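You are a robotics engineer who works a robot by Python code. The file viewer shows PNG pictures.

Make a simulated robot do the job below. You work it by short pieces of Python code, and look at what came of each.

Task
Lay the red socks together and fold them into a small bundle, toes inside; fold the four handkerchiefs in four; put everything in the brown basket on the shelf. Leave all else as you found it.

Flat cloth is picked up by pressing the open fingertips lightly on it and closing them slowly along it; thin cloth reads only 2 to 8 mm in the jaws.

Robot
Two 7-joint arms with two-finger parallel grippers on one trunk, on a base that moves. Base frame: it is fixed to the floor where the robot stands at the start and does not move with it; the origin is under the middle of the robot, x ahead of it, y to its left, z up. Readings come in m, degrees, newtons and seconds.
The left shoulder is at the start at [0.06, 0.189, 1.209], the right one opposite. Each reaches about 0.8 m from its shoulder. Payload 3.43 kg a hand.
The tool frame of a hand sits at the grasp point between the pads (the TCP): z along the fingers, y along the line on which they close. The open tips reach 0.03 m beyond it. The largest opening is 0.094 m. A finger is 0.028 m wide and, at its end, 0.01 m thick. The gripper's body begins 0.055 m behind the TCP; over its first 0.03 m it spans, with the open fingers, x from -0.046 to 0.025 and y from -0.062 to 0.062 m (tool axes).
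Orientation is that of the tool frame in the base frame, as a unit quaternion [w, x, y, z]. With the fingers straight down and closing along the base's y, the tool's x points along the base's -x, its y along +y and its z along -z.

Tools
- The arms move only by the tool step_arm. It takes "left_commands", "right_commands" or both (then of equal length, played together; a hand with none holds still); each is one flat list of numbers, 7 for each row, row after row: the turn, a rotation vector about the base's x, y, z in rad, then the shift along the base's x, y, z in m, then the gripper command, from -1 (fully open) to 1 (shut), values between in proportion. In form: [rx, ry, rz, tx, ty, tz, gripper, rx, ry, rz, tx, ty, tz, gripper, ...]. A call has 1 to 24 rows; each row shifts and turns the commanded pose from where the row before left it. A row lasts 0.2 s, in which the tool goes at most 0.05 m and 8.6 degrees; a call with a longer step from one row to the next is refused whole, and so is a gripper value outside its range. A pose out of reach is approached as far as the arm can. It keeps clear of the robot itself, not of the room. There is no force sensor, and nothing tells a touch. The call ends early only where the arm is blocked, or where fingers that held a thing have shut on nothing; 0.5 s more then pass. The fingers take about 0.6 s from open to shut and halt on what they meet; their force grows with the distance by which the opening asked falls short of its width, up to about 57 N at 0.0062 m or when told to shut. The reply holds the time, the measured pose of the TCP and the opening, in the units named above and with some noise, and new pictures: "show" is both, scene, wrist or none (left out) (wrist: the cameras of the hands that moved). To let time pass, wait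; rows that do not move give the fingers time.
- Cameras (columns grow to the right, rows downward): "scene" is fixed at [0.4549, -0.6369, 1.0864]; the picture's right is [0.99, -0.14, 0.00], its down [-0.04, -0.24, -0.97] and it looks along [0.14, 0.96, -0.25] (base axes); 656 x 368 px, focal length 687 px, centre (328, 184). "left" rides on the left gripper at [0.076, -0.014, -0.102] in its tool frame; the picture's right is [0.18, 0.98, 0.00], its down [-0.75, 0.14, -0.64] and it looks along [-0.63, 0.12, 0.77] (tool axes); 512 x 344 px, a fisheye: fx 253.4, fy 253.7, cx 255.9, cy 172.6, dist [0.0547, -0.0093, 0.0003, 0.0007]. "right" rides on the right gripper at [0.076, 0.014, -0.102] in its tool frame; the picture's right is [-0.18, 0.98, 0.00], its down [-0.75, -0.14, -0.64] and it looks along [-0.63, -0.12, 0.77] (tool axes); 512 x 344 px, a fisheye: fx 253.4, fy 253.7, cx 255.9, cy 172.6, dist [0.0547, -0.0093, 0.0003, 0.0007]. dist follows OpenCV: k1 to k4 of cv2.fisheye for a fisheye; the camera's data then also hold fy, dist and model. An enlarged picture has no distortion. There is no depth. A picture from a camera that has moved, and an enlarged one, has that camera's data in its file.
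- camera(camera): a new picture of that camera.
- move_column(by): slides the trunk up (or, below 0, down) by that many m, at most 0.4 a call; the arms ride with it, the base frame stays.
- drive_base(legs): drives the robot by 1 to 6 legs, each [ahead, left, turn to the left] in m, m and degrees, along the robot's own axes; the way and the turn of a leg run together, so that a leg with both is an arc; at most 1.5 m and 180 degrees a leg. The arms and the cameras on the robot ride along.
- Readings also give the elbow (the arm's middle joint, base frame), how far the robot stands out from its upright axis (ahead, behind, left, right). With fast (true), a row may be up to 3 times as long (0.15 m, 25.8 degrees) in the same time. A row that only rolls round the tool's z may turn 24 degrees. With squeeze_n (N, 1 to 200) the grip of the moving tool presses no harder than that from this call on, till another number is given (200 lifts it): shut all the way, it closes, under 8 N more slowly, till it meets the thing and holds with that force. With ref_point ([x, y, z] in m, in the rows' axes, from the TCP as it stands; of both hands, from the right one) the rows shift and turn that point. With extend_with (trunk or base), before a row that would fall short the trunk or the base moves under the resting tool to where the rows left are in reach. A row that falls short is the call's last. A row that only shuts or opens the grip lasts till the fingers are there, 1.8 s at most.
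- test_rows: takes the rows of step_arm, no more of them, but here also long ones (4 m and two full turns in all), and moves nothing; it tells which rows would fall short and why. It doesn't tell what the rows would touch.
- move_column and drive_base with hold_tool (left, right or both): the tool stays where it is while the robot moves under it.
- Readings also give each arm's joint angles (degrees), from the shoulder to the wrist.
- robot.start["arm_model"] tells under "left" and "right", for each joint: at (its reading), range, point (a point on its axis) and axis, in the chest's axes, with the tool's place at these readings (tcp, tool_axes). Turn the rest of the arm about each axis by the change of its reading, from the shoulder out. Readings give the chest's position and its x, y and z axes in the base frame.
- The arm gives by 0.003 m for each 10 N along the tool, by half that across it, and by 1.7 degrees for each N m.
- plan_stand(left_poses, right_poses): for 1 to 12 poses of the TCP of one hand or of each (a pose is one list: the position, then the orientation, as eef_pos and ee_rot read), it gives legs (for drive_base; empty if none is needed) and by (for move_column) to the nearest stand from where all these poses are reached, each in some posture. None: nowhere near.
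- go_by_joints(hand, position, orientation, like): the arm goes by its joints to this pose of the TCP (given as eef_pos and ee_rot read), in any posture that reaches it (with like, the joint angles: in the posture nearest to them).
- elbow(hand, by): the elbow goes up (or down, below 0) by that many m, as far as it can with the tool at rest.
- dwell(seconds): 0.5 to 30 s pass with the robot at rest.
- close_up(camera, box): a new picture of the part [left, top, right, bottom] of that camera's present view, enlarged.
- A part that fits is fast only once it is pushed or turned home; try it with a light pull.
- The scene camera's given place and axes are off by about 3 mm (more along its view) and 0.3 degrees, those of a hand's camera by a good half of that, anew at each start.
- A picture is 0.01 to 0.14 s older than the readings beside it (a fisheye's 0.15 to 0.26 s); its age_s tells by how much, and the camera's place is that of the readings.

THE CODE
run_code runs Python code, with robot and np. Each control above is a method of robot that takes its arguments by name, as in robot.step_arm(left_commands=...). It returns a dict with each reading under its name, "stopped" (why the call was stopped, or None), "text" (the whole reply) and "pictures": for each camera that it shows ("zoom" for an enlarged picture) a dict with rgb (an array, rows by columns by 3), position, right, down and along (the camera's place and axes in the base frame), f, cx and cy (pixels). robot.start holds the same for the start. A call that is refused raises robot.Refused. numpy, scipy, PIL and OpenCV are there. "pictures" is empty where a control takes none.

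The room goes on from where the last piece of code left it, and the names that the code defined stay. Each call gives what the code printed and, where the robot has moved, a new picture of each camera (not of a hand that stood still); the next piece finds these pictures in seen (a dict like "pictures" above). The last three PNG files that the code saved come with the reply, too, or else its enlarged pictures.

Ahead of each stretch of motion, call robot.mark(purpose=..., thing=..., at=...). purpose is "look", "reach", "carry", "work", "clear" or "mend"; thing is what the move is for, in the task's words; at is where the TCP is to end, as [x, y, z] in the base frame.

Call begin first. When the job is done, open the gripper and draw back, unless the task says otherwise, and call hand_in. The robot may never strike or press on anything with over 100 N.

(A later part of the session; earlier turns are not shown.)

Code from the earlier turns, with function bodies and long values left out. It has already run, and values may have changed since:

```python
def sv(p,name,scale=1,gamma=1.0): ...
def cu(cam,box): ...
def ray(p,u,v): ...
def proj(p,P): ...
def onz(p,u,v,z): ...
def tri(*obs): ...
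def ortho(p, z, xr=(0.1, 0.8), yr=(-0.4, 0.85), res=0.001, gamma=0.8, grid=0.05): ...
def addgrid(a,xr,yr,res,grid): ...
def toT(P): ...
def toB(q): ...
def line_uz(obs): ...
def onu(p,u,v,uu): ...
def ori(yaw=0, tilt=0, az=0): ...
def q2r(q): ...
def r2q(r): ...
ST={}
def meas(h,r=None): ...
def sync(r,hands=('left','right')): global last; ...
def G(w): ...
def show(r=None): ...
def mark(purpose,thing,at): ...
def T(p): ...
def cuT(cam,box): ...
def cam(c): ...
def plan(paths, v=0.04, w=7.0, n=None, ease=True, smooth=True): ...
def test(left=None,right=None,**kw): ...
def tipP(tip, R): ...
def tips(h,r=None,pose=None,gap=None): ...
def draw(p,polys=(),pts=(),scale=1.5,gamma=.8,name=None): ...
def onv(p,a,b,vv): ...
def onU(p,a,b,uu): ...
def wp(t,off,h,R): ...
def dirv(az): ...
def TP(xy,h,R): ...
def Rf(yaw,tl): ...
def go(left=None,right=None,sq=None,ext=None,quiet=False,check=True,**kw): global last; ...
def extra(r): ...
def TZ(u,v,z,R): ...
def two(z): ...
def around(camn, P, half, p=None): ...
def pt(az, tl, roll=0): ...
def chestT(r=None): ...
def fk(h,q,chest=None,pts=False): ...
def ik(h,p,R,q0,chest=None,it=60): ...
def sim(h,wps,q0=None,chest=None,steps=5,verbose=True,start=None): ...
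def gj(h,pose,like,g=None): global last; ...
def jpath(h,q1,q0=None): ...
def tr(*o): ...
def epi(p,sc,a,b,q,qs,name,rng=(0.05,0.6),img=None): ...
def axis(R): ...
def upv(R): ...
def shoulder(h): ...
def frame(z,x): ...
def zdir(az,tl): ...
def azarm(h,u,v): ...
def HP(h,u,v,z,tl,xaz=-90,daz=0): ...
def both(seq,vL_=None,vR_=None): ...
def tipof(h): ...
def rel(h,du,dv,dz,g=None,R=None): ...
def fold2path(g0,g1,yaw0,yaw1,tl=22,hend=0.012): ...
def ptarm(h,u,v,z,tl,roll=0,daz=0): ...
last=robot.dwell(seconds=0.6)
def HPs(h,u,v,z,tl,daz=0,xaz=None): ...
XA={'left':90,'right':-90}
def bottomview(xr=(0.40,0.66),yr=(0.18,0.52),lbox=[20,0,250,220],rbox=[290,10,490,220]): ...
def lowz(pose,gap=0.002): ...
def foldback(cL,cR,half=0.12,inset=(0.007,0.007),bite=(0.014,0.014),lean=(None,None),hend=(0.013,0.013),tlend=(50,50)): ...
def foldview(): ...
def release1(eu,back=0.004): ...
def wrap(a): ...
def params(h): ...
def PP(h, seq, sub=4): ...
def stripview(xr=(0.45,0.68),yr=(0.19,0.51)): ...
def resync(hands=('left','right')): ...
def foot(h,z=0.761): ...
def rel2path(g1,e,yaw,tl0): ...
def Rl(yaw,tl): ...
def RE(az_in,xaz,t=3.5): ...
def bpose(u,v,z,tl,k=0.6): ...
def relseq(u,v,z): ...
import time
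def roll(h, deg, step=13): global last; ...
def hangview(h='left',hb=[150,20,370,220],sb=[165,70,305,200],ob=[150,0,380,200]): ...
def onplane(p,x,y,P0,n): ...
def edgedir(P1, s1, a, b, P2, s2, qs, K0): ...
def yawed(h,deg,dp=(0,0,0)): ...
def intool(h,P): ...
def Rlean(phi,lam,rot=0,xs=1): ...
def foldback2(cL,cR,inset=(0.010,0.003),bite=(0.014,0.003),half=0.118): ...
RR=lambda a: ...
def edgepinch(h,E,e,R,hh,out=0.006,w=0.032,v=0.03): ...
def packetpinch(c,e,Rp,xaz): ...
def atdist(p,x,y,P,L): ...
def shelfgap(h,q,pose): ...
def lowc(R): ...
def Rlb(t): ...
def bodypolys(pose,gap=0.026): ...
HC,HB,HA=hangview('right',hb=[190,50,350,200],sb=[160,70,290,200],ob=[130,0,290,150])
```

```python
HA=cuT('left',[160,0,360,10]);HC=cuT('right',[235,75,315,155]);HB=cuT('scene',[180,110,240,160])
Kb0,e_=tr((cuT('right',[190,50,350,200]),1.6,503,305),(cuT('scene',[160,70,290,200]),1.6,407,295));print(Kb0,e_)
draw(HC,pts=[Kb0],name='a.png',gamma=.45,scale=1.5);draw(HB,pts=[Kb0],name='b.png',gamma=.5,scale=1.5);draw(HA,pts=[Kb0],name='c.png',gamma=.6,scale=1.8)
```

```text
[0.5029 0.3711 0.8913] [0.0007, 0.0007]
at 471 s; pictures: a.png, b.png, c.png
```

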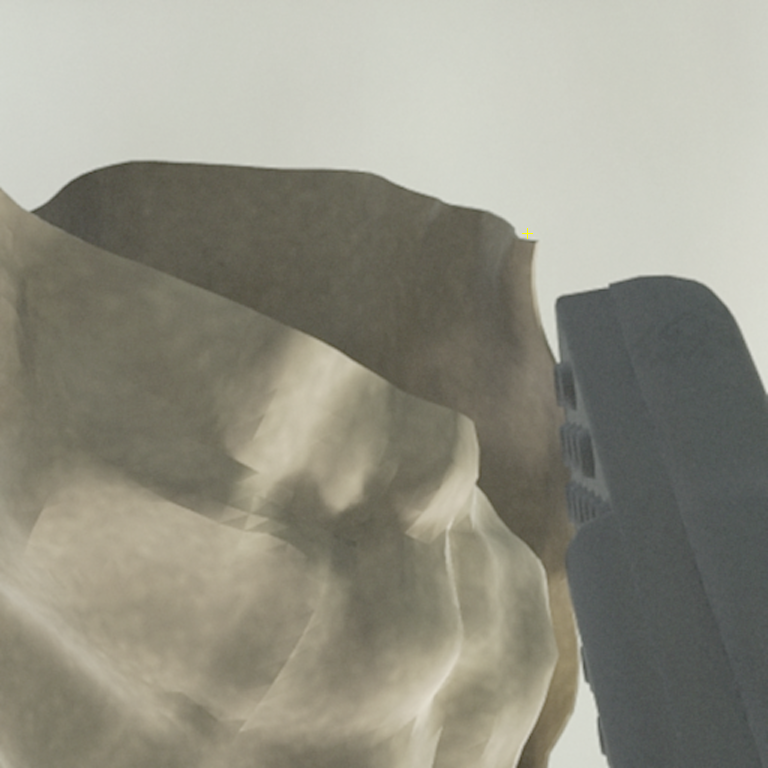

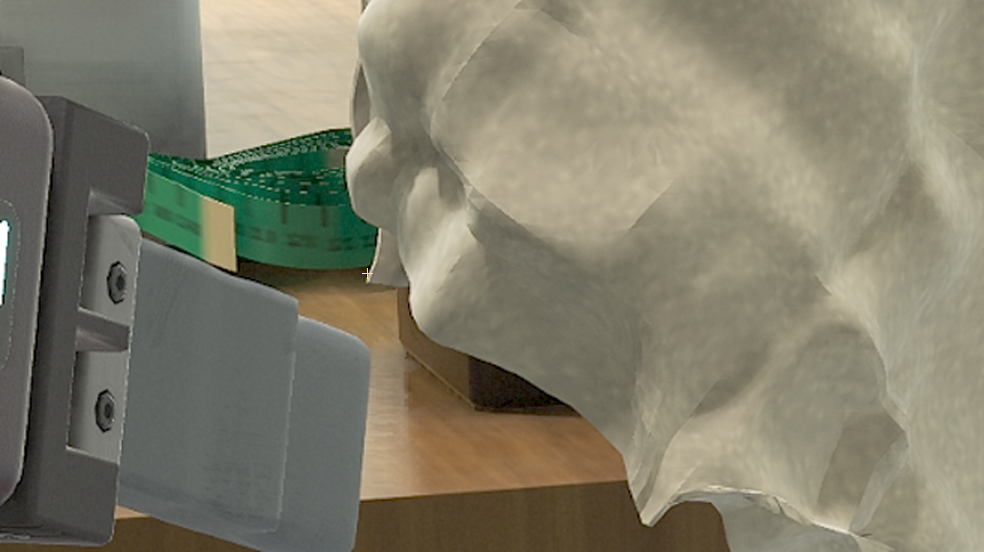

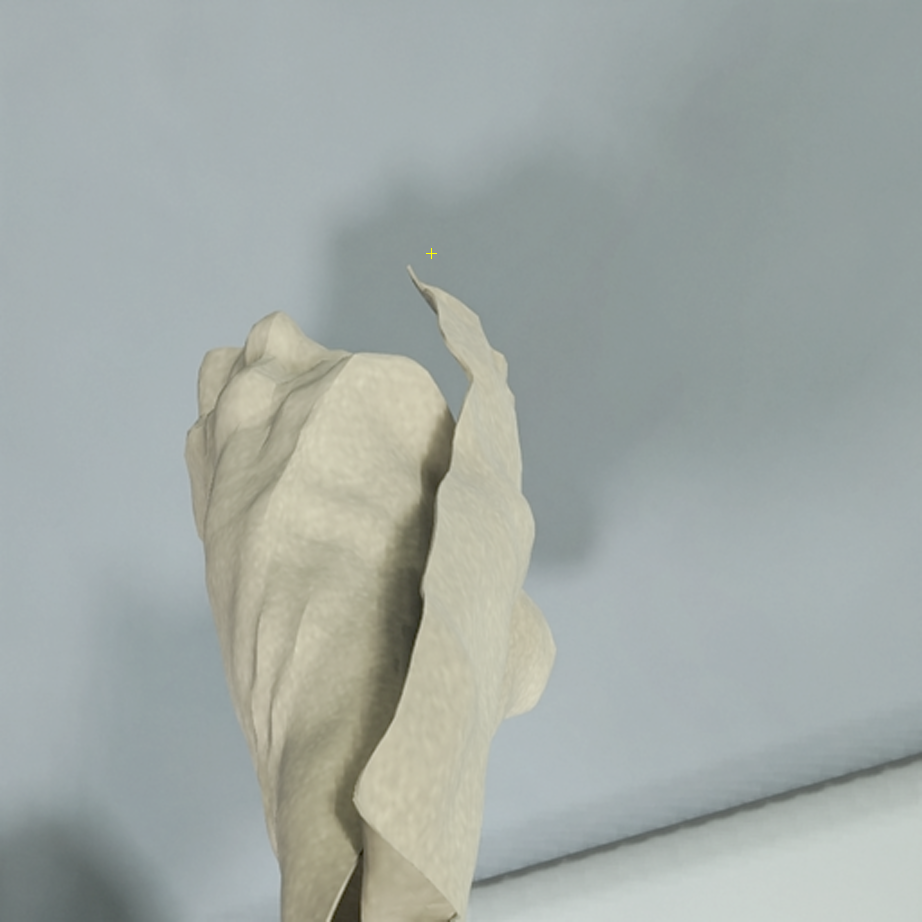

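```python
Kb0,e_=tr((HC,1.5,537,241),(HA,1.8,408,266));print(Kb0,e_)
edgedir(HC,1.5,(537,241),(375,178),HA,1.8,((430,290),(465,308),(484,340),(503,362),(520,440)),Kb0)
print('body',[tr((HC,1.5,470,420),(HA,1.8,*q)) for q in((350,353),(410,360),(445,400))])
```

```text
[0.501  0.3664 0.8925] [0.0021, 0.0021]
(430, 290) [0.5099 0.3681 0.8877] az 11.0 el -28.0 len 0.01
(465, 308) [0.516  0.3751 0.8877] az 30.0 el -15.0 len 0.018
(484, 340) [0.5243 0.3775 0.8851] az 26.0 el -16.0 len 0.027
(503, 362) [0.5307 0.3808 0.8835] az 26.0 el -15.0 len 0.034
(520, 440) [0.5524 0.3797 0.8741] az 15.0 el -19.0 len 0.056
body [(array([0.5047, 0.3511, 0.9122]), [0.0032, 0.0032]), (array([0.5114, 0.3632, 0.9137]), [0.0018, 0.0018]), (array([0.5188, 0.3701, 0.9159]), [0.004, 0.004])]
at 471 s; pictures: none, as the robot has not moved
```

```python
import inspect
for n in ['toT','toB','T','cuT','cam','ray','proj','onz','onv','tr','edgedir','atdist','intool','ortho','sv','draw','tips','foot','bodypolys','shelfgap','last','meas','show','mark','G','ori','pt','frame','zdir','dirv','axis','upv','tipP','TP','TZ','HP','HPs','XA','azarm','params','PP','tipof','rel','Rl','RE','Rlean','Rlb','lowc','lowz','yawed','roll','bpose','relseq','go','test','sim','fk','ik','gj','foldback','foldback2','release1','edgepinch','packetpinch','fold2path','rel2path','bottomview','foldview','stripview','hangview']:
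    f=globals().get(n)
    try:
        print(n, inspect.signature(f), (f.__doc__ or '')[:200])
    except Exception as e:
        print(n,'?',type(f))
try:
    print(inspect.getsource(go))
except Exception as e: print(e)
show()
```

```text
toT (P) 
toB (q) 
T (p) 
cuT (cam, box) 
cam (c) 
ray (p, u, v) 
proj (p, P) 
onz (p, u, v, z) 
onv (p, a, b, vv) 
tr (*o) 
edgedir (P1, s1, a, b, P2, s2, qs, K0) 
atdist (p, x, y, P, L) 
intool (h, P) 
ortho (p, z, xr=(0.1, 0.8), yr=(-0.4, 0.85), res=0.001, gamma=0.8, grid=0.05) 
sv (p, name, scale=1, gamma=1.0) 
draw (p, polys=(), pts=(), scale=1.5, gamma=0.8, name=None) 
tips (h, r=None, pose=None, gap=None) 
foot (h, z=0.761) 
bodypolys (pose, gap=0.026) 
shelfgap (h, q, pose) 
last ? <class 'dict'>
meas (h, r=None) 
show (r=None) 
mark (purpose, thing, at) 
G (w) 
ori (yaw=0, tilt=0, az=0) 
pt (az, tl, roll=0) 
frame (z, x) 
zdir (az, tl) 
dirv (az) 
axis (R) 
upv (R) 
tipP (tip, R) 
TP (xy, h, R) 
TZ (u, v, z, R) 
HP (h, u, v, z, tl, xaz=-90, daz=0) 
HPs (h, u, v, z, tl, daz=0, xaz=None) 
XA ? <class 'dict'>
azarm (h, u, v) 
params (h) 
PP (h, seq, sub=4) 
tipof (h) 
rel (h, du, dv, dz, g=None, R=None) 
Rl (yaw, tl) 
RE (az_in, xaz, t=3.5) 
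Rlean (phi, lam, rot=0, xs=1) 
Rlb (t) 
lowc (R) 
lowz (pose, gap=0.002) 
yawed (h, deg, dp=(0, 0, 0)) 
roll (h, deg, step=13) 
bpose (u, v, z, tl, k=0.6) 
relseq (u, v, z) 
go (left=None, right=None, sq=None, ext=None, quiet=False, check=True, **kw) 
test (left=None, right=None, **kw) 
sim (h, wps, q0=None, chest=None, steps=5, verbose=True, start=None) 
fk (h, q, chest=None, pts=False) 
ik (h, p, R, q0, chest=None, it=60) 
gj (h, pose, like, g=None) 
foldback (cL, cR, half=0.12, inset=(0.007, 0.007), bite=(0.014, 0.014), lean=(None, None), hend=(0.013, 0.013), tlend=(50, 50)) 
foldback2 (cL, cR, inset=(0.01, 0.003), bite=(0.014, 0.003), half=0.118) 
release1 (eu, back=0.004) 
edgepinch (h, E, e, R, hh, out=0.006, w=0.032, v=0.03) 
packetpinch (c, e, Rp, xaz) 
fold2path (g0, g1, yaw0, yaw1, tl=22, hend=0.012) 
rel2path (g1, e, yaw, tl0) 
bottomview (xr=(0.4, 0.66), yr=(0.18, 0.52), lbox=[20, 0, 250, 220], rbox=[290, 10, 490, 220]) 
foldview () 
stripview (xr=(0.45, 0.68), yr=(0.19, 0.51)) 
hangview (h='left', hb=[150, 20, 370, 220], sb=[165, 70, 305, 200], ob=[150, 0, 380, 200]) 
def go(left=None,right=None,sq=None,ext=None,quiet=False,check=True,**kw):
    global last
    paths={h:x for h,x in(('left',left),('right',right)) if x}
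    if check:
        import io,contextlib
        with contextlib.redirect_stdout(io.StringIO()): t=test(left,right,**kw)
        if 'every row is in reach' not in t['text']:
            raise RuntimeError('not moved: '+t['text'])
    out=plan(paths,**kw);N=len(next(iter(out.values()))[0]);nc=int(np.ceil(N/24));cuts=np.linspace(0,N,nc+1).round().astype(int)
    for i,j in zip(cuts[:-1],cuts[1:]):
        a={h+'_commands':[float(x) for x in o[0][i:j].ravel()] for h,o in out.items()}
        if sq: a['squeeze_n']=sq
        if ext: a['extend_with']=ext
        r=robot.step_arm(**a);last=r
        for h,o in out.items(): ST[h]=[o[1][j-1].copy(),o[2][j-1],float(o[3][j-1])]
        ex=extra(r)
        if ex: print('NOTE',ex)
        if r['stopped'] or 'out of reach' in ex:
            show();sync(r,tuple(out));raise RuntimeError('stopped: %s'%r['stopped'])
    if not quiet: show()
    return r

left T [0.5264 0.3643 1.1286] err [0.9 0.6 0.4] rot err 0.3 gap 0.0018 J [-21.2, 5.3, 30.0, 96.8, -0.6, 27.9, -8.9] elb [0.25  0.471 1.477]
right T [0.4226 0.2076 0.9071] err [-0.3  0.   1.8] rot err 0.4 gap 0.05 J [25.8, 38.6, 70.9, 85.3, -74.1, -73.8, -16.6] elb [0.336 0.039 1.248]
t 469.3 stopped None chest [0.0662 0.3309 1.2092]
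at 471 s; pictures: none, as the robot has not moved
```

```python
C,B,A=hangview('left')
print(Kb0, proj(A,Kb0),proj(B,Kb0),proj(C,Kb0))
```

```text
[0.501  0.3664 0.8925] [296.5242 288.0383] [223.4681 182.8486] [ 229.6852 -109.1753]
at 471 s; pictures: a.png, b.png, c.png
```

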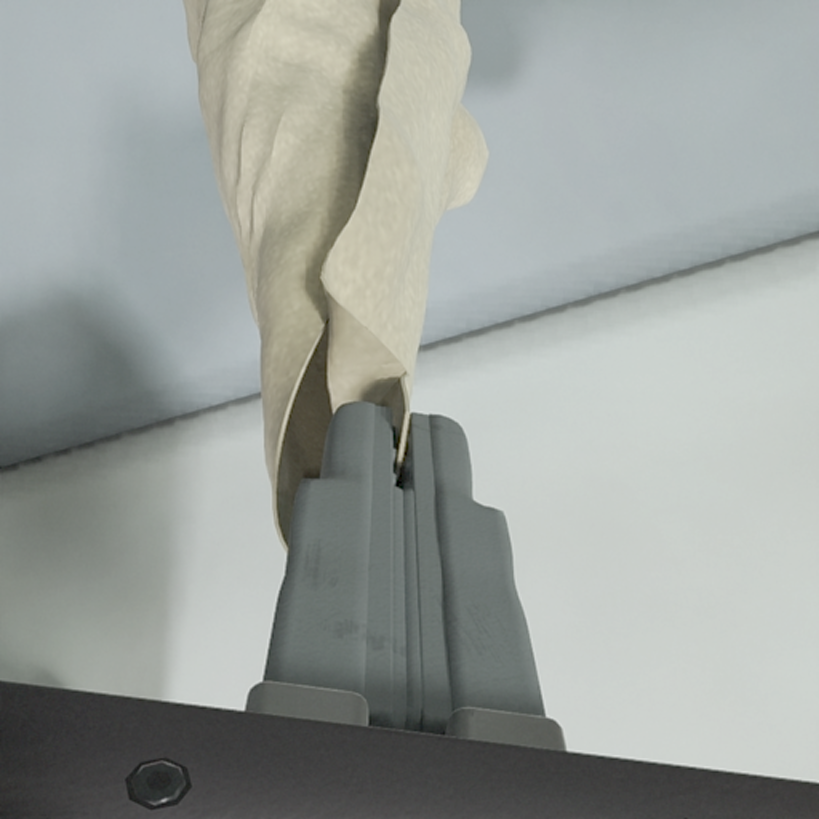

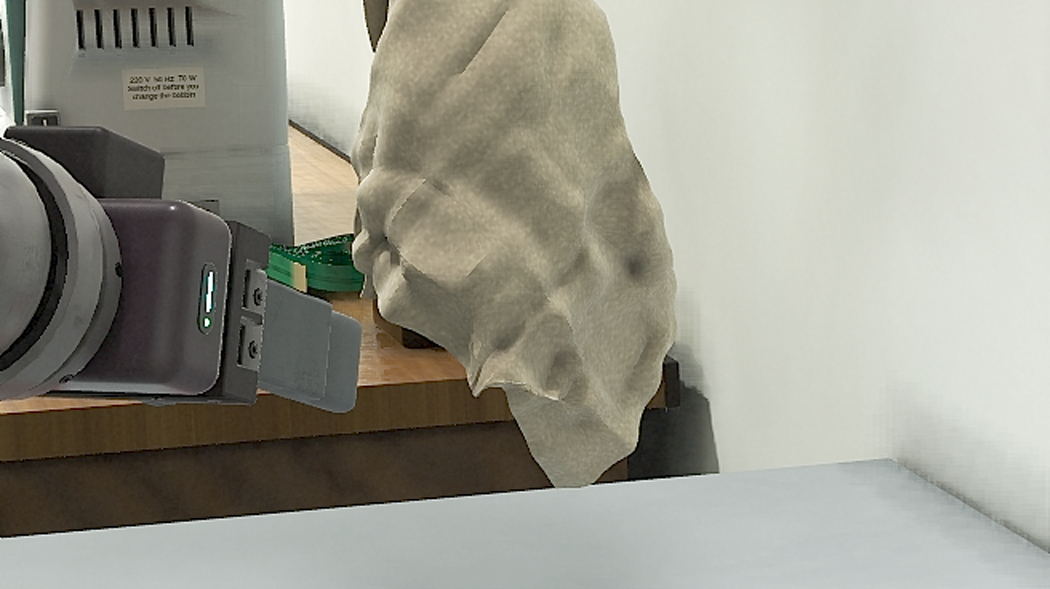

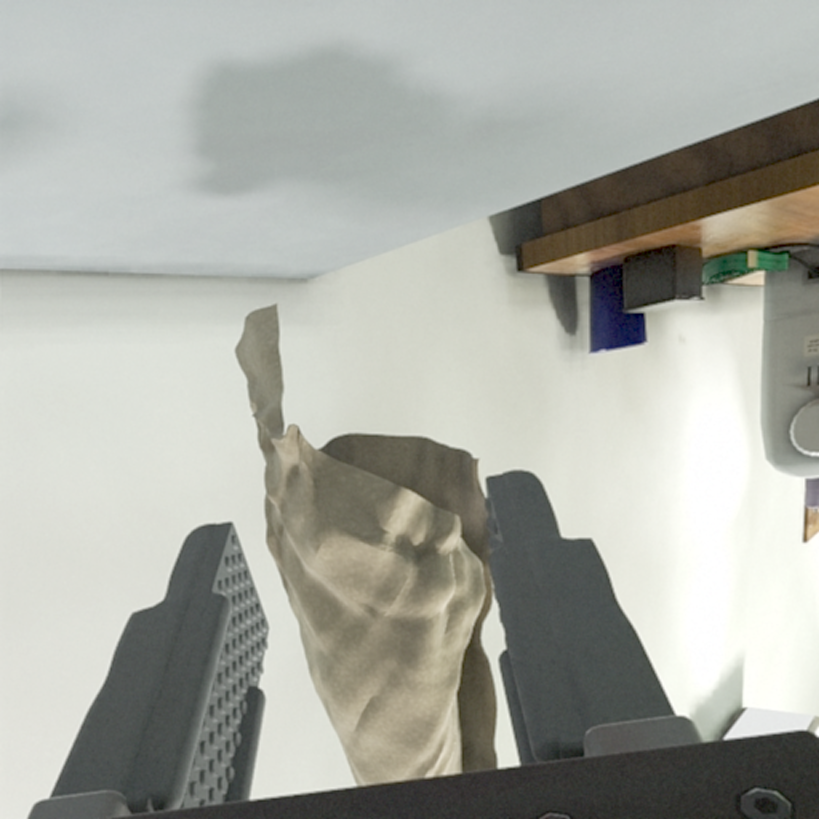

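```python
Rm=pt(26,75);lat=np.array([*dirv(26+90),0])
tg=Kb0+0.007*upv(Rm)+0.017*axis(Rm)+0.002*lat
pre=tg-0.04*axis(Rm)
print(tg,pre,params('right'))
wp=[TZ(0.448,0.30,0.897,pt(24,73))+(G(.03),),(tipP(pre,Rm),Rm,G(.019))]
sim('right',wp+[(tipP(tg,Rm),Rm)])
```

```text
[0.5165 0.3762 0.8949] [0.4818 0.3593 0.9052] [np.float64(0.43999999999999995), np.float64(0.23000000000000004), np.float64(0.8949999999999999), np.float64(70.00000000000003), np.float64(-127.00000000000004), np.float64(36.991619554247706), -0.06382978723404253]
right [0.422 0.288 0.906] q [-29.  40.  79.  87.   5. -99.   2.] err 0.0001 wrist [0.243 0.209 0.966] elb [0.319 0.251 1.224]
right [0.456 0.347 0.913] q [-38.  41.  73.  83.  11. -91.   3.] err 0.0000 wrist [0.278 0.26  0.966] elb [0.31  0.285 1.236]
right [0.49  0.363 0.903] q [-36.  45.  68.  77.   9. -85.   2.] err 0.0001 wrist [0.312 0.277 0.956] elb [0.322 0.284 1.228]
at 471 s; pictures: none, as the robot has not moved
```

```python
mark('reach','beige handkerchief, second corner',tipP(tg,Rm))
go(right=wp,v=[0.035,0.025])
A=cuT('right',[170,40,350,220]);B=cuT('scene',[165,110,265,190]);C=cuT('left',[160,0,360,10])
draw(A,pts=[Kb0],name='a.png',gamma=.55,scale=1.6);draw(B,pts=[Kb0],name='b.png',gamma=.55,scale=1.6);draw(C,pts=[Kb0],polys=tips('right'),name='c.png',gamma=.55,scale=1.6)
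```

```text
left T [0.5261 0.3648 1.129 ] err [0.6 1.  0.8] rot err 0.4 gap 0.0018 J [-21.4, 5.3, 29.9, 96.7, -1.1, 28.1, -7.9] elb [0.25  0.471 1.477]
right T [0.4553 0.3471 0.9141] err [-0.4  0.6  1.1] rot err 0.1 gap 0.018 J [-37.9, 39.8, 73.1, 83.3, 11.3, -90.7, 3.1] elb [0.31  0.286 1.238]
t 474.3 stopped None chest [0.066  0.332  1.2091]
at 474 s; pictures: scene, right, a.png, b.png, c.png
```

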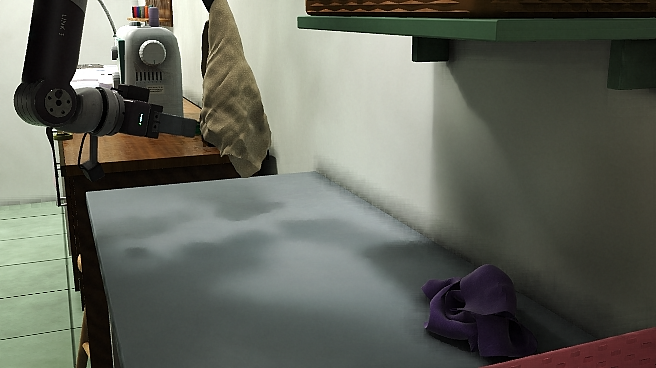

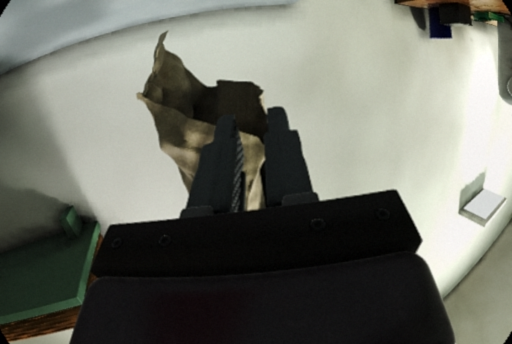

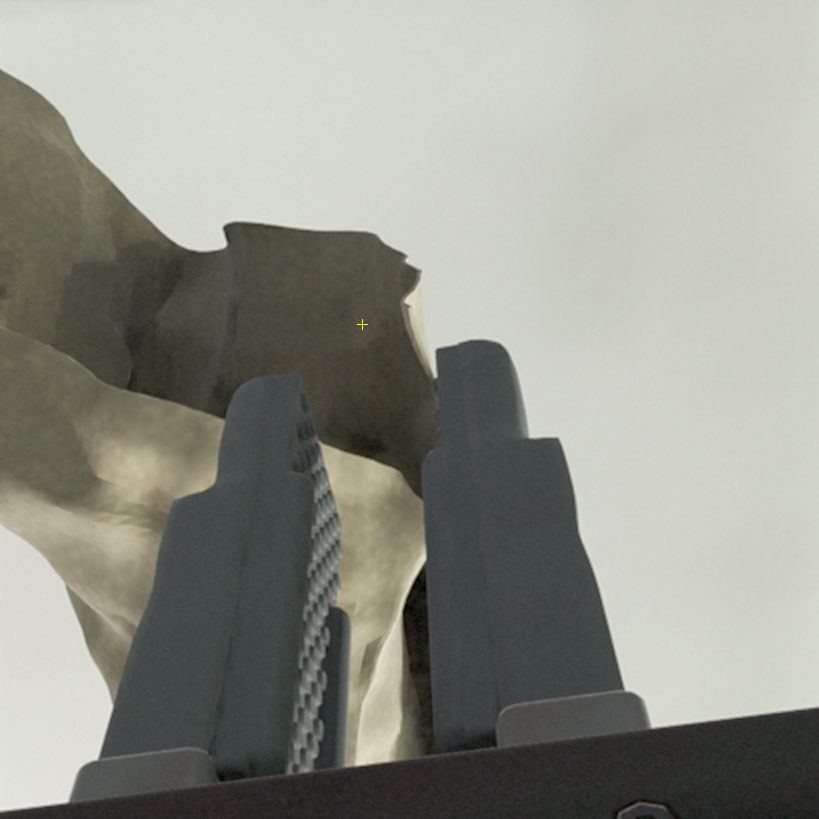

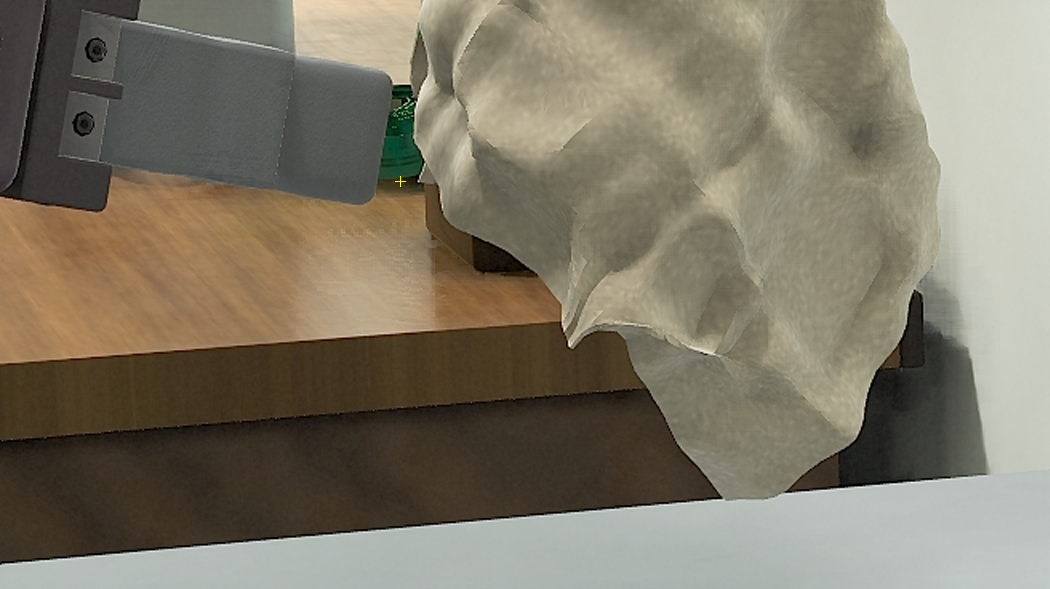

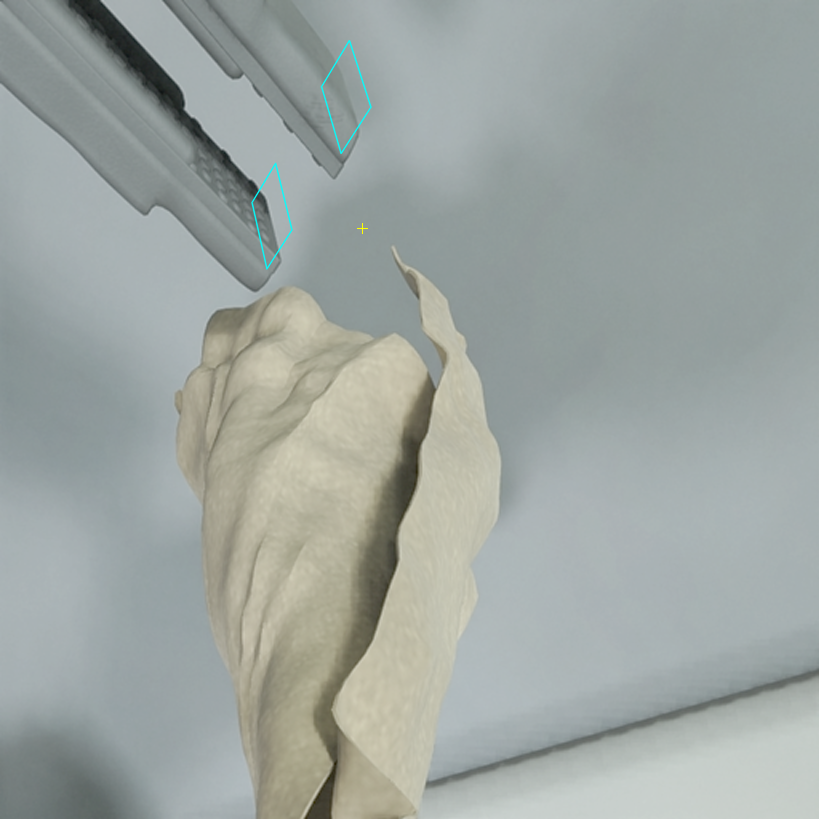

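```python
K1,e=tr((A,1.6,403,303),(B,1.6,418,181));print(K1,e,intool('right',K1))
K2,e=tr((A,1.6,403,303),(C,1.6,393,247));print(K2,e,intool('right',K2))
K3,e=tr((B,1.6,418,181),(C,1.6,393,247));print(K3,e,intool('right',K3))
for q in [(420,270),(378,235)]:
  for r_ in [(415,272),(430,290),(462,340)]:
    X,e=tr((A,1.6,*q),(C,1.6,*r_));print(q,r_,X.round(4),e,intool('right',X))
# body bulges seen in the left camera, assumed heights
for r_ in [(290,287),(340,330),(392,335),(430,380)]:
    for z in (0.90,0.915,0.93):
        X=onz(C,r_[0]/1.6,r_[1]/1.6,z);print(r_,z,intool('right',X))
```

```text
[0.5066 0.3761 0.891 ] [0.0005, 0.0005] [0.007  0.0036 0.0328]
[0.5066 0.3744 0.8918] [0.0017, 0.0017] [0.0064 0.0021 0.0318]
[0.5068 0.3729 0.8912] [0.0007, 0.0007] [0.0071 0.0006 0.0315]
(420, 270) (415, 272) [0.5137 0.3797 0.8883] [0.0035, 0.0035] [0.0075 0.0037 0.0412]
(420, 270) (430, 290) [0.5188 0.3822 0.8889] [0.0032, 0.0032] [0.0054 0.0037 0.0465]
(420, 270) (462, 340) [0.5321 0.3879 0.8905] [0.0034, 0.0034] [0.0001 0.003  0.06  ]
(378, 235) (415, 272) [0.5169 0.3769 0.8811] [0.0011, 0.0011] [ 0.014  -0.0002  0.0446]
(378, 235) (430, 290) [0.5221 0.3794 0.8814] [0.0007, 0.0007] [ 0.0122 -0.0002  0.0501]
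(378, 235) (462, 340) [0.536  0.385  0.8825] [0.0007, 0.0007] [ 0.0073 -0.0013  0.0643]
(290, 287) 0.9 [ 0.0027 -0.0233  0.0143]
(290, 287) 0.915 [-0.0112 -0.0191  0.0082]
(290, 287) 0.93 [-0.0251 -0.0148  0.0021]
(340, 330) 0.9 [-0.0015 -0.0208  0.0296]
(340, 330) 0.915 [-0.0151 -0.0167  0.0227]
(340, 330) 0.93 [-0.0288 -0.0126  0.0158]
(392, 335) 0.9 [-0.0044 -0.0115  0.0404]
(392, 335) 0.915 [-0.0179 -0.0078  0.033 ]
(392, 335) 0.93 [-0.0315 -0.0041  0.0256]
(430, 380) 0.9 [-0.0084 -0.0112  0.0552]
(430, 380) 0.915 [-0.0217 -0.0076  0.047 ]
(430, 380) 0.93 [-0.0351 -0.0039  0.0389]
at 474 s; pictures: none, as the robot has not moved
```

```python
t0=tipof('right');tg=t0+0.050*axis(Rm)+0.004*lat
mark('reach','beige handkerchief, second corner',tipP(tg,Rm))
go(right=[(tipP(t0+0.018*axis(Rm)+0.004*lat,Rm),Rm),(tipP(tg,Rm),Rm)],v=[0.014,0.012],quiet=True)
A=cuT('right',[170,40,350,220]);B=cuT('scene',[165,110,265,190]);C=cuT('left',[160,0,360,10])
draw(A,name='a.png',gamma=.55,scale=1.6);draw(B,name='b.png',gamma=.55,scale=1.6);draw(C,name='c.png',gamma=.55,scale=1.6)
```

```text
at 476 s; pictures: scene, right, a.png, b.png, c.png
```

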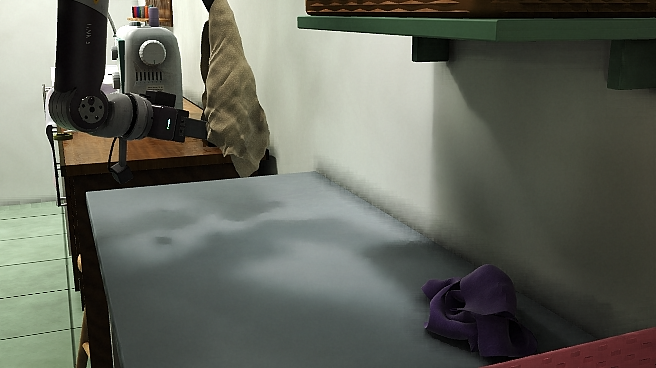

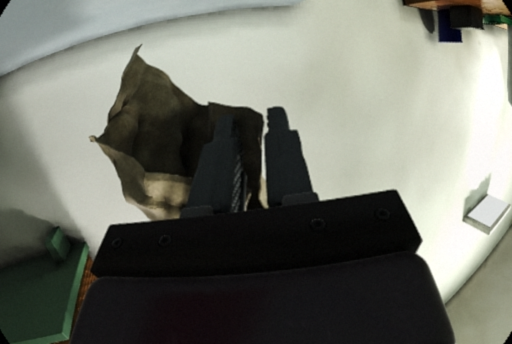

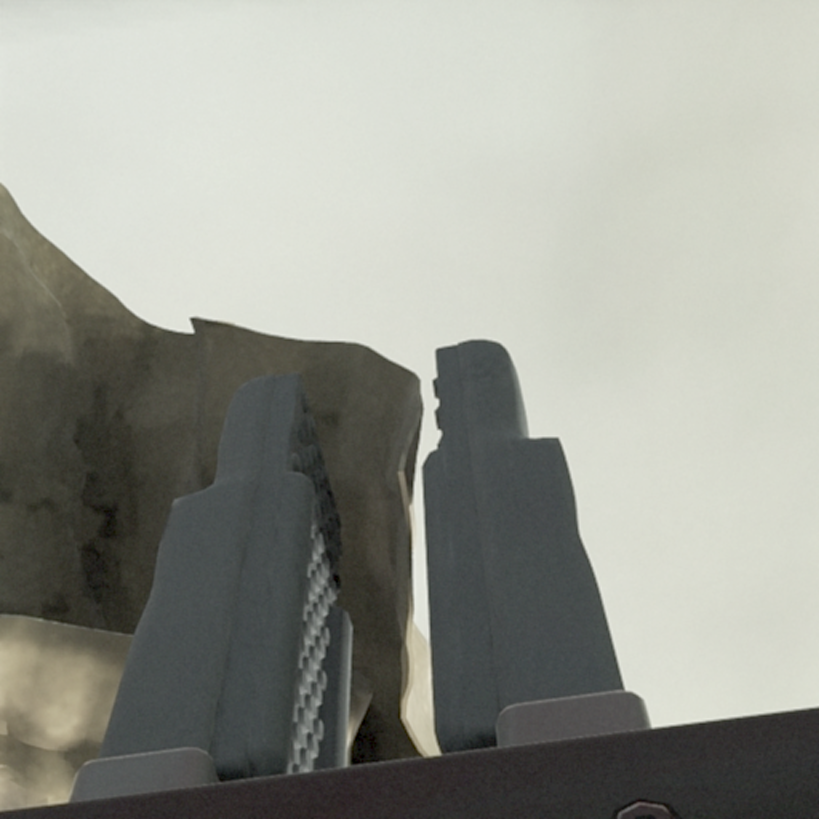

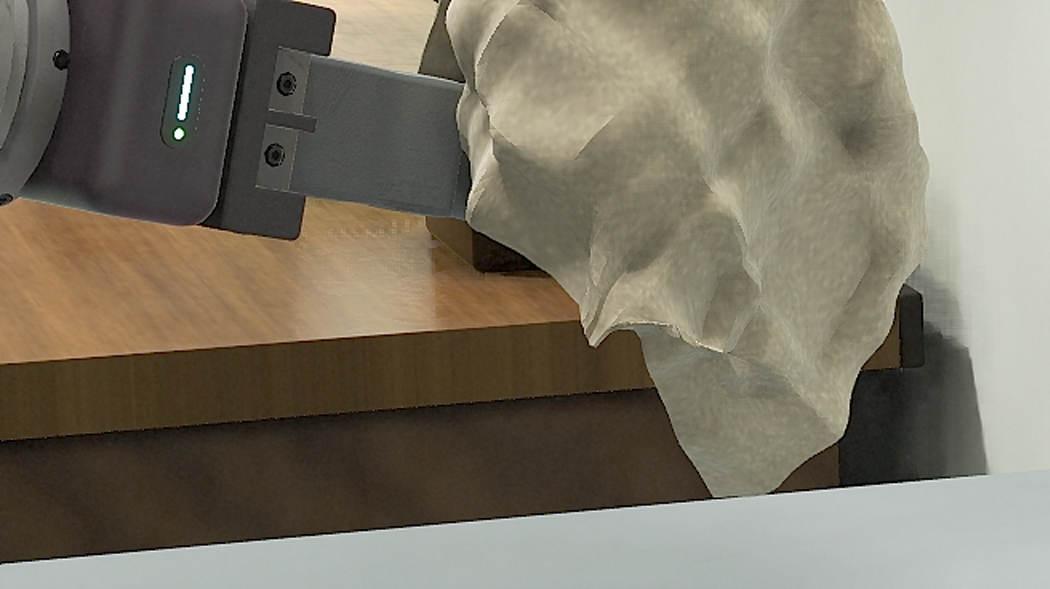

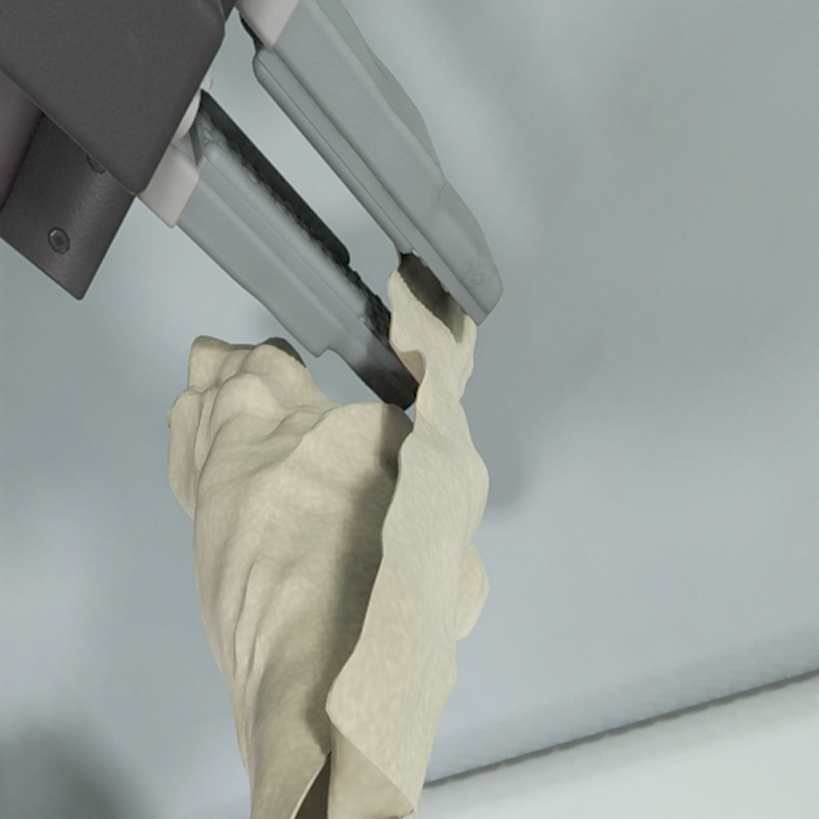

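```python
mark('work','beige handkerchief, grip second corner',ST['right'][0])
go(right=[(None,None,1),(None,None,1)],n=[2,2],ease=False,quiet=True);show()
assert last['right_finger_gap']>0.001
A=cuT('right',[170,40,350,220]);C=cuT('left',[160,0,360,10]);C2=cuT('left',[190,60,330,200])
draw(A,name='a.png',gamma=.55,scale=1.6);draw(C2,name='b.png',gamma=.55,scale=1.6);draw(C,name='c.png',gamma=.55,scale=1.6)
print(params('left'),params('right'))
```

```text
left T [0.5262 0.3648 1.129 ] err [0.7 1.1 0.8] rot err 0.4 gap 0.0018 J [-21.4, 5.3, 29.9, 96.7, -1.1, 28.1, -7.9] elb [0.25  0.471 1.477]
right T [0.4972 0.3715 0.9013] err [-0.2  0.2  1.3] rot err 0.1 gap 0.0053 J [-36.3, 45.4, 67.4, 75.7, 9.8, -83.4, 1.6] elb [0.323 0.287 1.228]
t 477.1 stopped None chest [0.0662 0.332  1.2091]
[np.float64(0.5349999999999999), np.float64(0.35999999999999993), np.float64(1.1), np.float64(19.999999999999993), np.float64(150.0), np.float64(0.13799010939567324), 1.0] [np.float64(0.5234386945464654), np.float64(0.38401969421803733), np.float64(0.8922733665662556), np.float64(75.00000000000003), np.float64(-154.0), np.float64(-5.107483163712459), 1.0]
at 477 s; pictures: scene, right, a.png, b.png, c.png
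```

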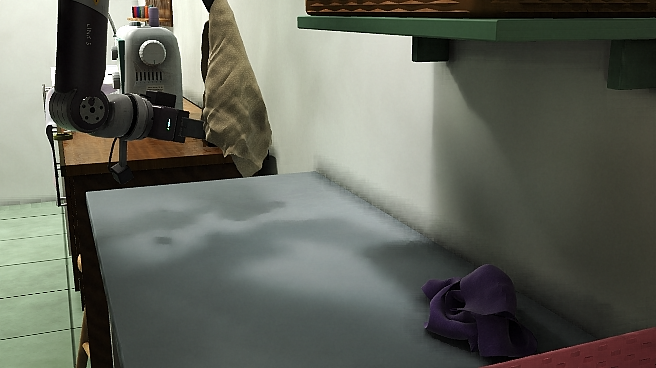

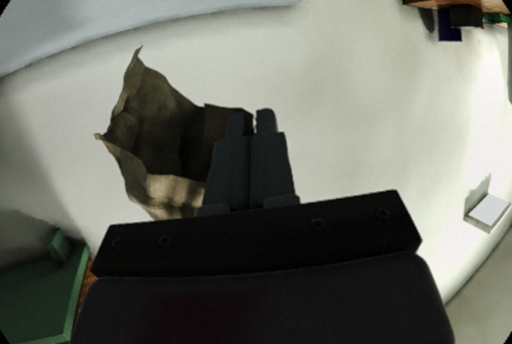

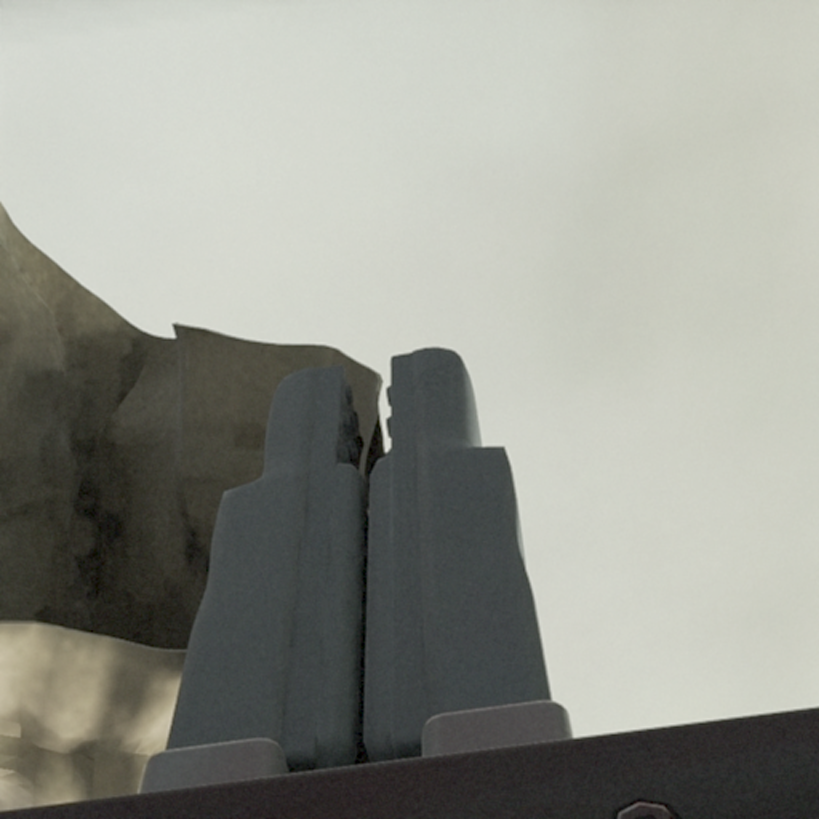

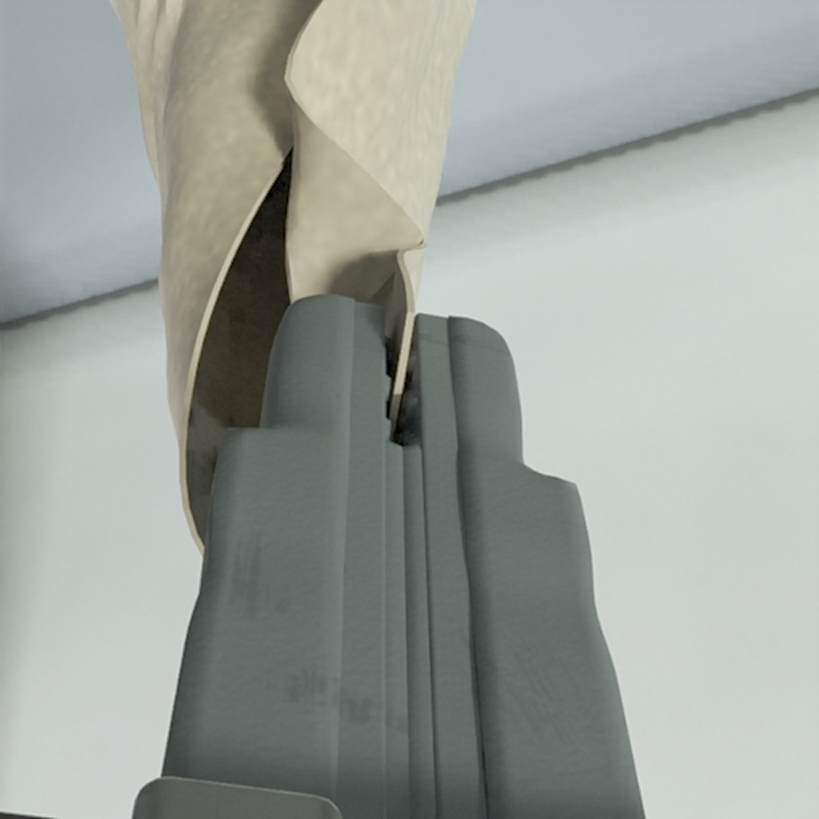

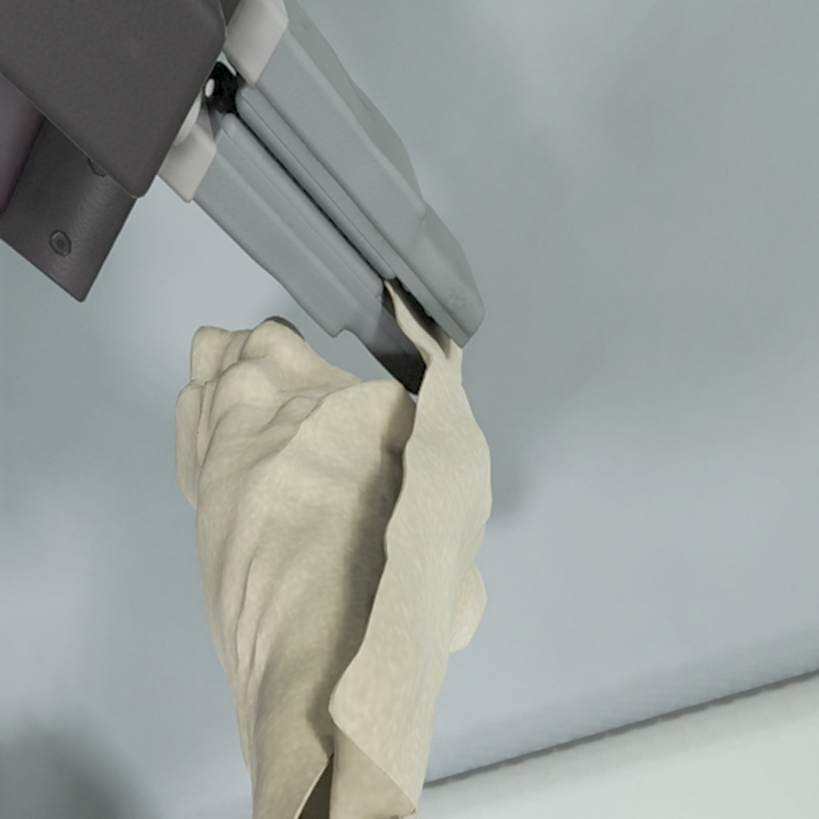

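```python
r=robot.camera(camera='right');print({k:v for k,v in r.items() if 'gap' in k}, r['text'][:300])
A=cuT('right',[200,70,310,180]);draw(A,name='a.png',gamma=.55,scale=1.6)
print(XA)
# spread plan
Lseq=[(0.51,0.395,1.095,24,195,0),(0.48,0.425,1.07,36,240,0),(0.45,0.445,1.04,44,270,0)]
wl=PP('left',Lseq,sub=3)
RL1=Rlean(34,-22,0,-1);RL2=Rlean(32,-42,0,-1)
wl+=[TZ(0.445,0.448,1.03,RL1),TZ(0.44,0.448,1.02,RL2)]
sim('left',wl)
```

```text
{} taken
{'left': 90, 'right': -90}
left [0.517 0.376 1.127] q [-20.   3.  31.  99.  -0.  26.   6.] err 0.0001 wrist [0.45  0.401 1.319] elb [0.243 0.477 1.48 ]
left [0.508 0.388 1.125] q [-19.  -0.  33. 103.   0.  22.  20.] err 0.0001 wrist [0.435 0.413 1.315] elb [0.233 0.483 1.484]
left [0.498 0.399 1.122] q [-18.  -3.  34. 107.   0.  18.  35.] err 0.0001 wrist [0.419 0.425 1.31 ] elb [0.222 0.489 1.486]
left [0.487 0.41  1.116] q [-17.  -7.  37. 112.   0.  11.  51.] err 0.0002 wrist [0.397 0.437 1.298] elb [0.21  0.494 1.488]
left [0.475 0.42  1.105] q [-16. -10.  40. 118.   2.   1.  63.] err 0.0002 wrist [0.371 0.45  1.279] elb [0.201 0.499 1.487]
left [0.463 0.43  1.094] q [-15. -18.  50. 118.   0.  -6.  78.] err 0.0002 wrist [0.347 0.461 1.26 ] elb [0.187 0.504 1.477]
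left [0.452 0.437 1.084] q [-14. -18.  51. 123.   0. -15.  87.] err 0.0001 wrist [0.327 0.469 1.243] elb [0.188 0.504 1.476]
left [0.441 0.444 1.073] q [-13. -18.  53. 127.   0. -23.  94.] err 0.0001 wrist [0.308 0.476 1.226] elb [0.192 0.504 1.471]
left [0.43  0.45  1.062] q [-13. -18.  56. 129.   0. -31.  99.] err 0.0001 wrist [0.291 0.482 1.209] elb [0.198 0.503 1.465]
left [0.429 0.459 1.053] q [  5.  -5.  43. 130. -51. -32. 132.] err 0.0000 wrist [0.323 0.536 1.211] elb [0.238 0.529 1.47 ]
left [0.428 0.468 1.039] q [ 21.  14.  38. 124. -84. -50. 142.] err 0.0000 wrist [0.347 0.605 1.168] elb [0.297 0.586 1.435]
at 477 s; pictures: a.png
```

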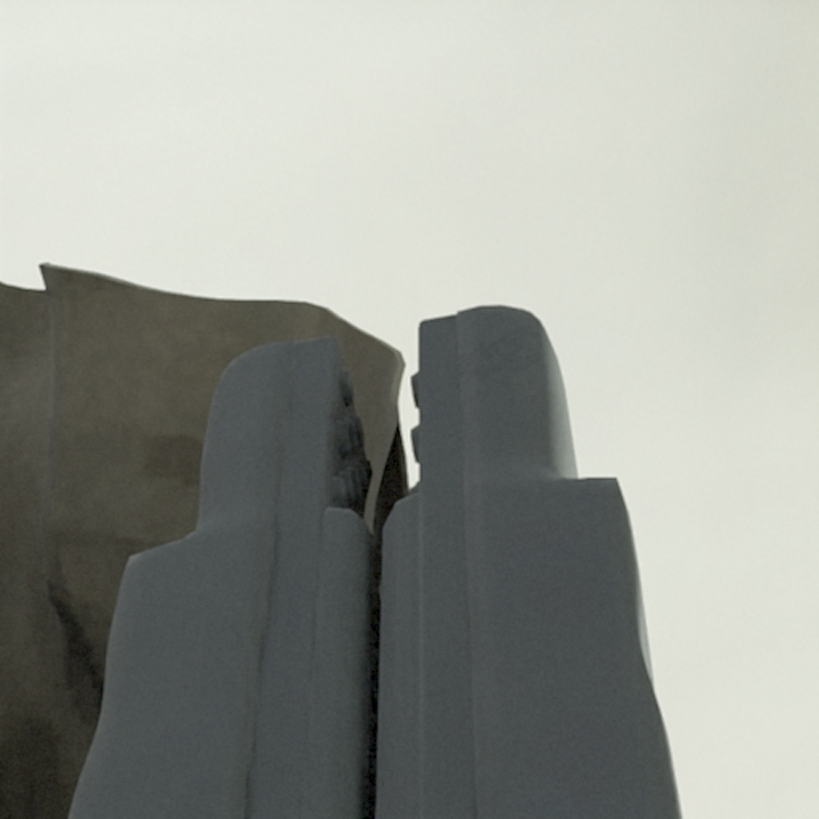

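```python
def LL(u,v,z,ph,la,rot=0): return TZ(u,v,z,Rlean(ph,-la,rot,-1))
q=sim('left',wl,verbose=False)[1]
for la in (34,42):
    print('lean',la)
    lay=[LL(0.44,0.448,1.02,30,la),LL(0.455,0.448,0.995,28,la),LL(0.50,0.448,0.955,24,la),LL(0.57,0.448,0.905,20,la),LL(0.635,0.448,0.86,20,la),
         LL(0.60,0.448,0.845,26,la),LL(0.55,0.448,0.835,30,la),LL(0.50,0.448,0.805,34,la),LL(0.48,0.448,0.777,35,la)]
    sim('left',lay,q0=q);print(lowz(lay[-1]))
Rseq=[(0.505,0.345,0.905,66,222,-2),(0.475,0.285,0.945,50,248,0),(0.45,0.25,0.99,37,264,0),(0.44,0.241,1.02,30,270,0)]
sim('right',PP('right',Rseq,sub=2))
```

```text
lean 34
left [0.428 0.465 1.042] q [ 15.   8.  37. 128. -75. -42. 143.] err 0.0002 wrist [0.342 0.579 1.189] elb [0.279 0.562 1.453]
left [0.443 0.465 1.017] q [ 14.  14.  38. 122. -75. -41. 144.] err 0.0001 wrist [0.363 0.579 1.167] elb [0.305 0.565 1.433]
left [0.49  0.465 0.978] q [ 11.  28.  34. 111. -80. -39. 154.] err 0.0000 wrist [0.421 0.579 1.133] elb [0.35  0.565 1.396]
left [0.561 0.465 0.928] q [  9.  47.  22.  95. -92. -37. 172.] err 0.0001 wrist [0.503 0.579 1.088] elb [0.399 0.563 1.34 ]
left [0.626 0.465 0.883] q [  8.  75.  -9.  96. -90. -36. 172.] err 0.0181 wrist [0.549 0.577 1.038] elb [0.434 0.561 1.285]
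left [0.589 0.465 0.867] q [  9.  72.  -3. 100. -77. -39. 154.] err 0.0084 wrist [0.515 0.579 1.02 ] elb [0.433 0.567 1.28 ]
left [0.538 0.465 0.857] q [ 10.  70.   4. 109. -61. -45. 131.] err 0.0000 wrist [0.453 0.579 1.004] elb [0.431 0.575 1.276]
left [0.486 0.465 0.826] q [ 13.  73.  11. 112. -52. -55. 112.] err 0.0000 wrist [0.391 0.579 0.967] elb [0.431 0.588 1.236]
left [0.466 0.465 0.797] q [ 14.  79.  13. 109. -50. -59. 107.] err 0.0001 wrist [0.368 0.579 0.937] elb [0.429 0.594 1.202]
(0.0191, 0.0053, 0.113)
lean 42
left [0.429 0.468 1.039] q [ 21.  14.  36. 124. -86. -49. 146.] err 0.0000 wrist [0.353 0.605 1.171] elb [0.297 0.585 1.438]
left [0.445 0.468 1.015] q [ 19.  20.  36. 119. -85. -48. 147.] err 0.0001 wrist [0.373 0.605 1.149] elb [0.321 0.587 1.416]
left [0.491 0.468 0.975] q [ 16.  33.  32. 107. -88. -47. 157.] err 0.0000 wrist [0.429 0.605 1.115] elb [0.361 0.586 1.378]
left [0.562 0.468 0.926] q [ 13.  56.  13.  96. -96. -45. 172.] err 0.0001 wrist [0.51  0.605 1.069] elb [0.411 0.583 1.322]
left [0.627 0.468 0.881] q [ 11.  78.  -8.  93. -93. -45. 172.] err 0.0245 wrist [0.549 0.6   1.019] elb [0.435 0.579 1.266]
left [0.59  0.468 0.865] q [ 12.  80. -10.  98. -87. -46. 160.] err 0.0150 wrist [0.523 0.605 1.002] elb [0.435 0.586 1.259]
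left [0.539 0.468 0.854] q [ 14.  78.  -5. 108. -74. -50. 138.] err 0.0000 wrist [0.463 0.605 0.986] elb [0.432 0.598 1.257]
left [0.488 0.468 0.823] q [ 17.  82.  -0. 112. -66. -56. 119.] err 0.0000 wrist [0.402 0.605 0.95 ] elb [0.43  0.614 1.221]
left [0.467 0.468 0.795] q [ 19.  87.   2. 109. -64. -59. 113.] err 0.0001 wrist [0.38  0.605 0.92 ] elb [0.427 0.621 1.188]
(0.009, 0.004, 0.111)
right [0.49  0.354 0.906] q [-33.  41.  68.  81.   6. -81. -18.] err 0.0002 wrist [0.316 0.268 0.972] elb [0.328 0.276 1.244]
right [0.48  0.333 0.917] q [-30.  35.  68.  89.   4. -78. -34.] err 0.0002 wrist [0.312 0.251 1.001] elb [0.33  0.261 1.272]
right [0.467 0.304 0.938] q [-26.  25.  66. 101.   1. -70. -48.] err 0.0000 wrist [0.308 0.232 1.045] elb [0.326 0.241 1.317]
right [0.454 0.276 0.964] q [-22.  15.  61. 112.  -0. -58. -58.] err 0.0000 wrist [0.308 0.217 1.096] elb [0.312 0.219 1.369]
right [0.442 0.257 0.99 ] q [-20.   7.  54. 121.  -0. -45. -65.] err 0.0000 wrist [0.31  0.21  1.141] elb [0.289 0.202 1.412]
right [0.433 0.244 1.014] q [-18.   2.  48. 126.  -0. -33. -70.] err 0.0002 wrist [0.316 0.206 1.178] elb [0.264 0.189 1.445]
right [0.428 0.239 1.032] q [-18.  -1.  43. 129.  -0. -23. -73.] err 0.0001 wrist [0.322 0.205 1.204] elb [0.245 0.181 1.465]
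right [0.426 0.237 1.046] q [-17.  -3.  39. 130.  -0. -15. -75.] err 0.0001 wrist [0.328 0.206 1.224] elb [0.231 0.176 1.477]
at 477 s; pictures: none, as the robot has not moved
```

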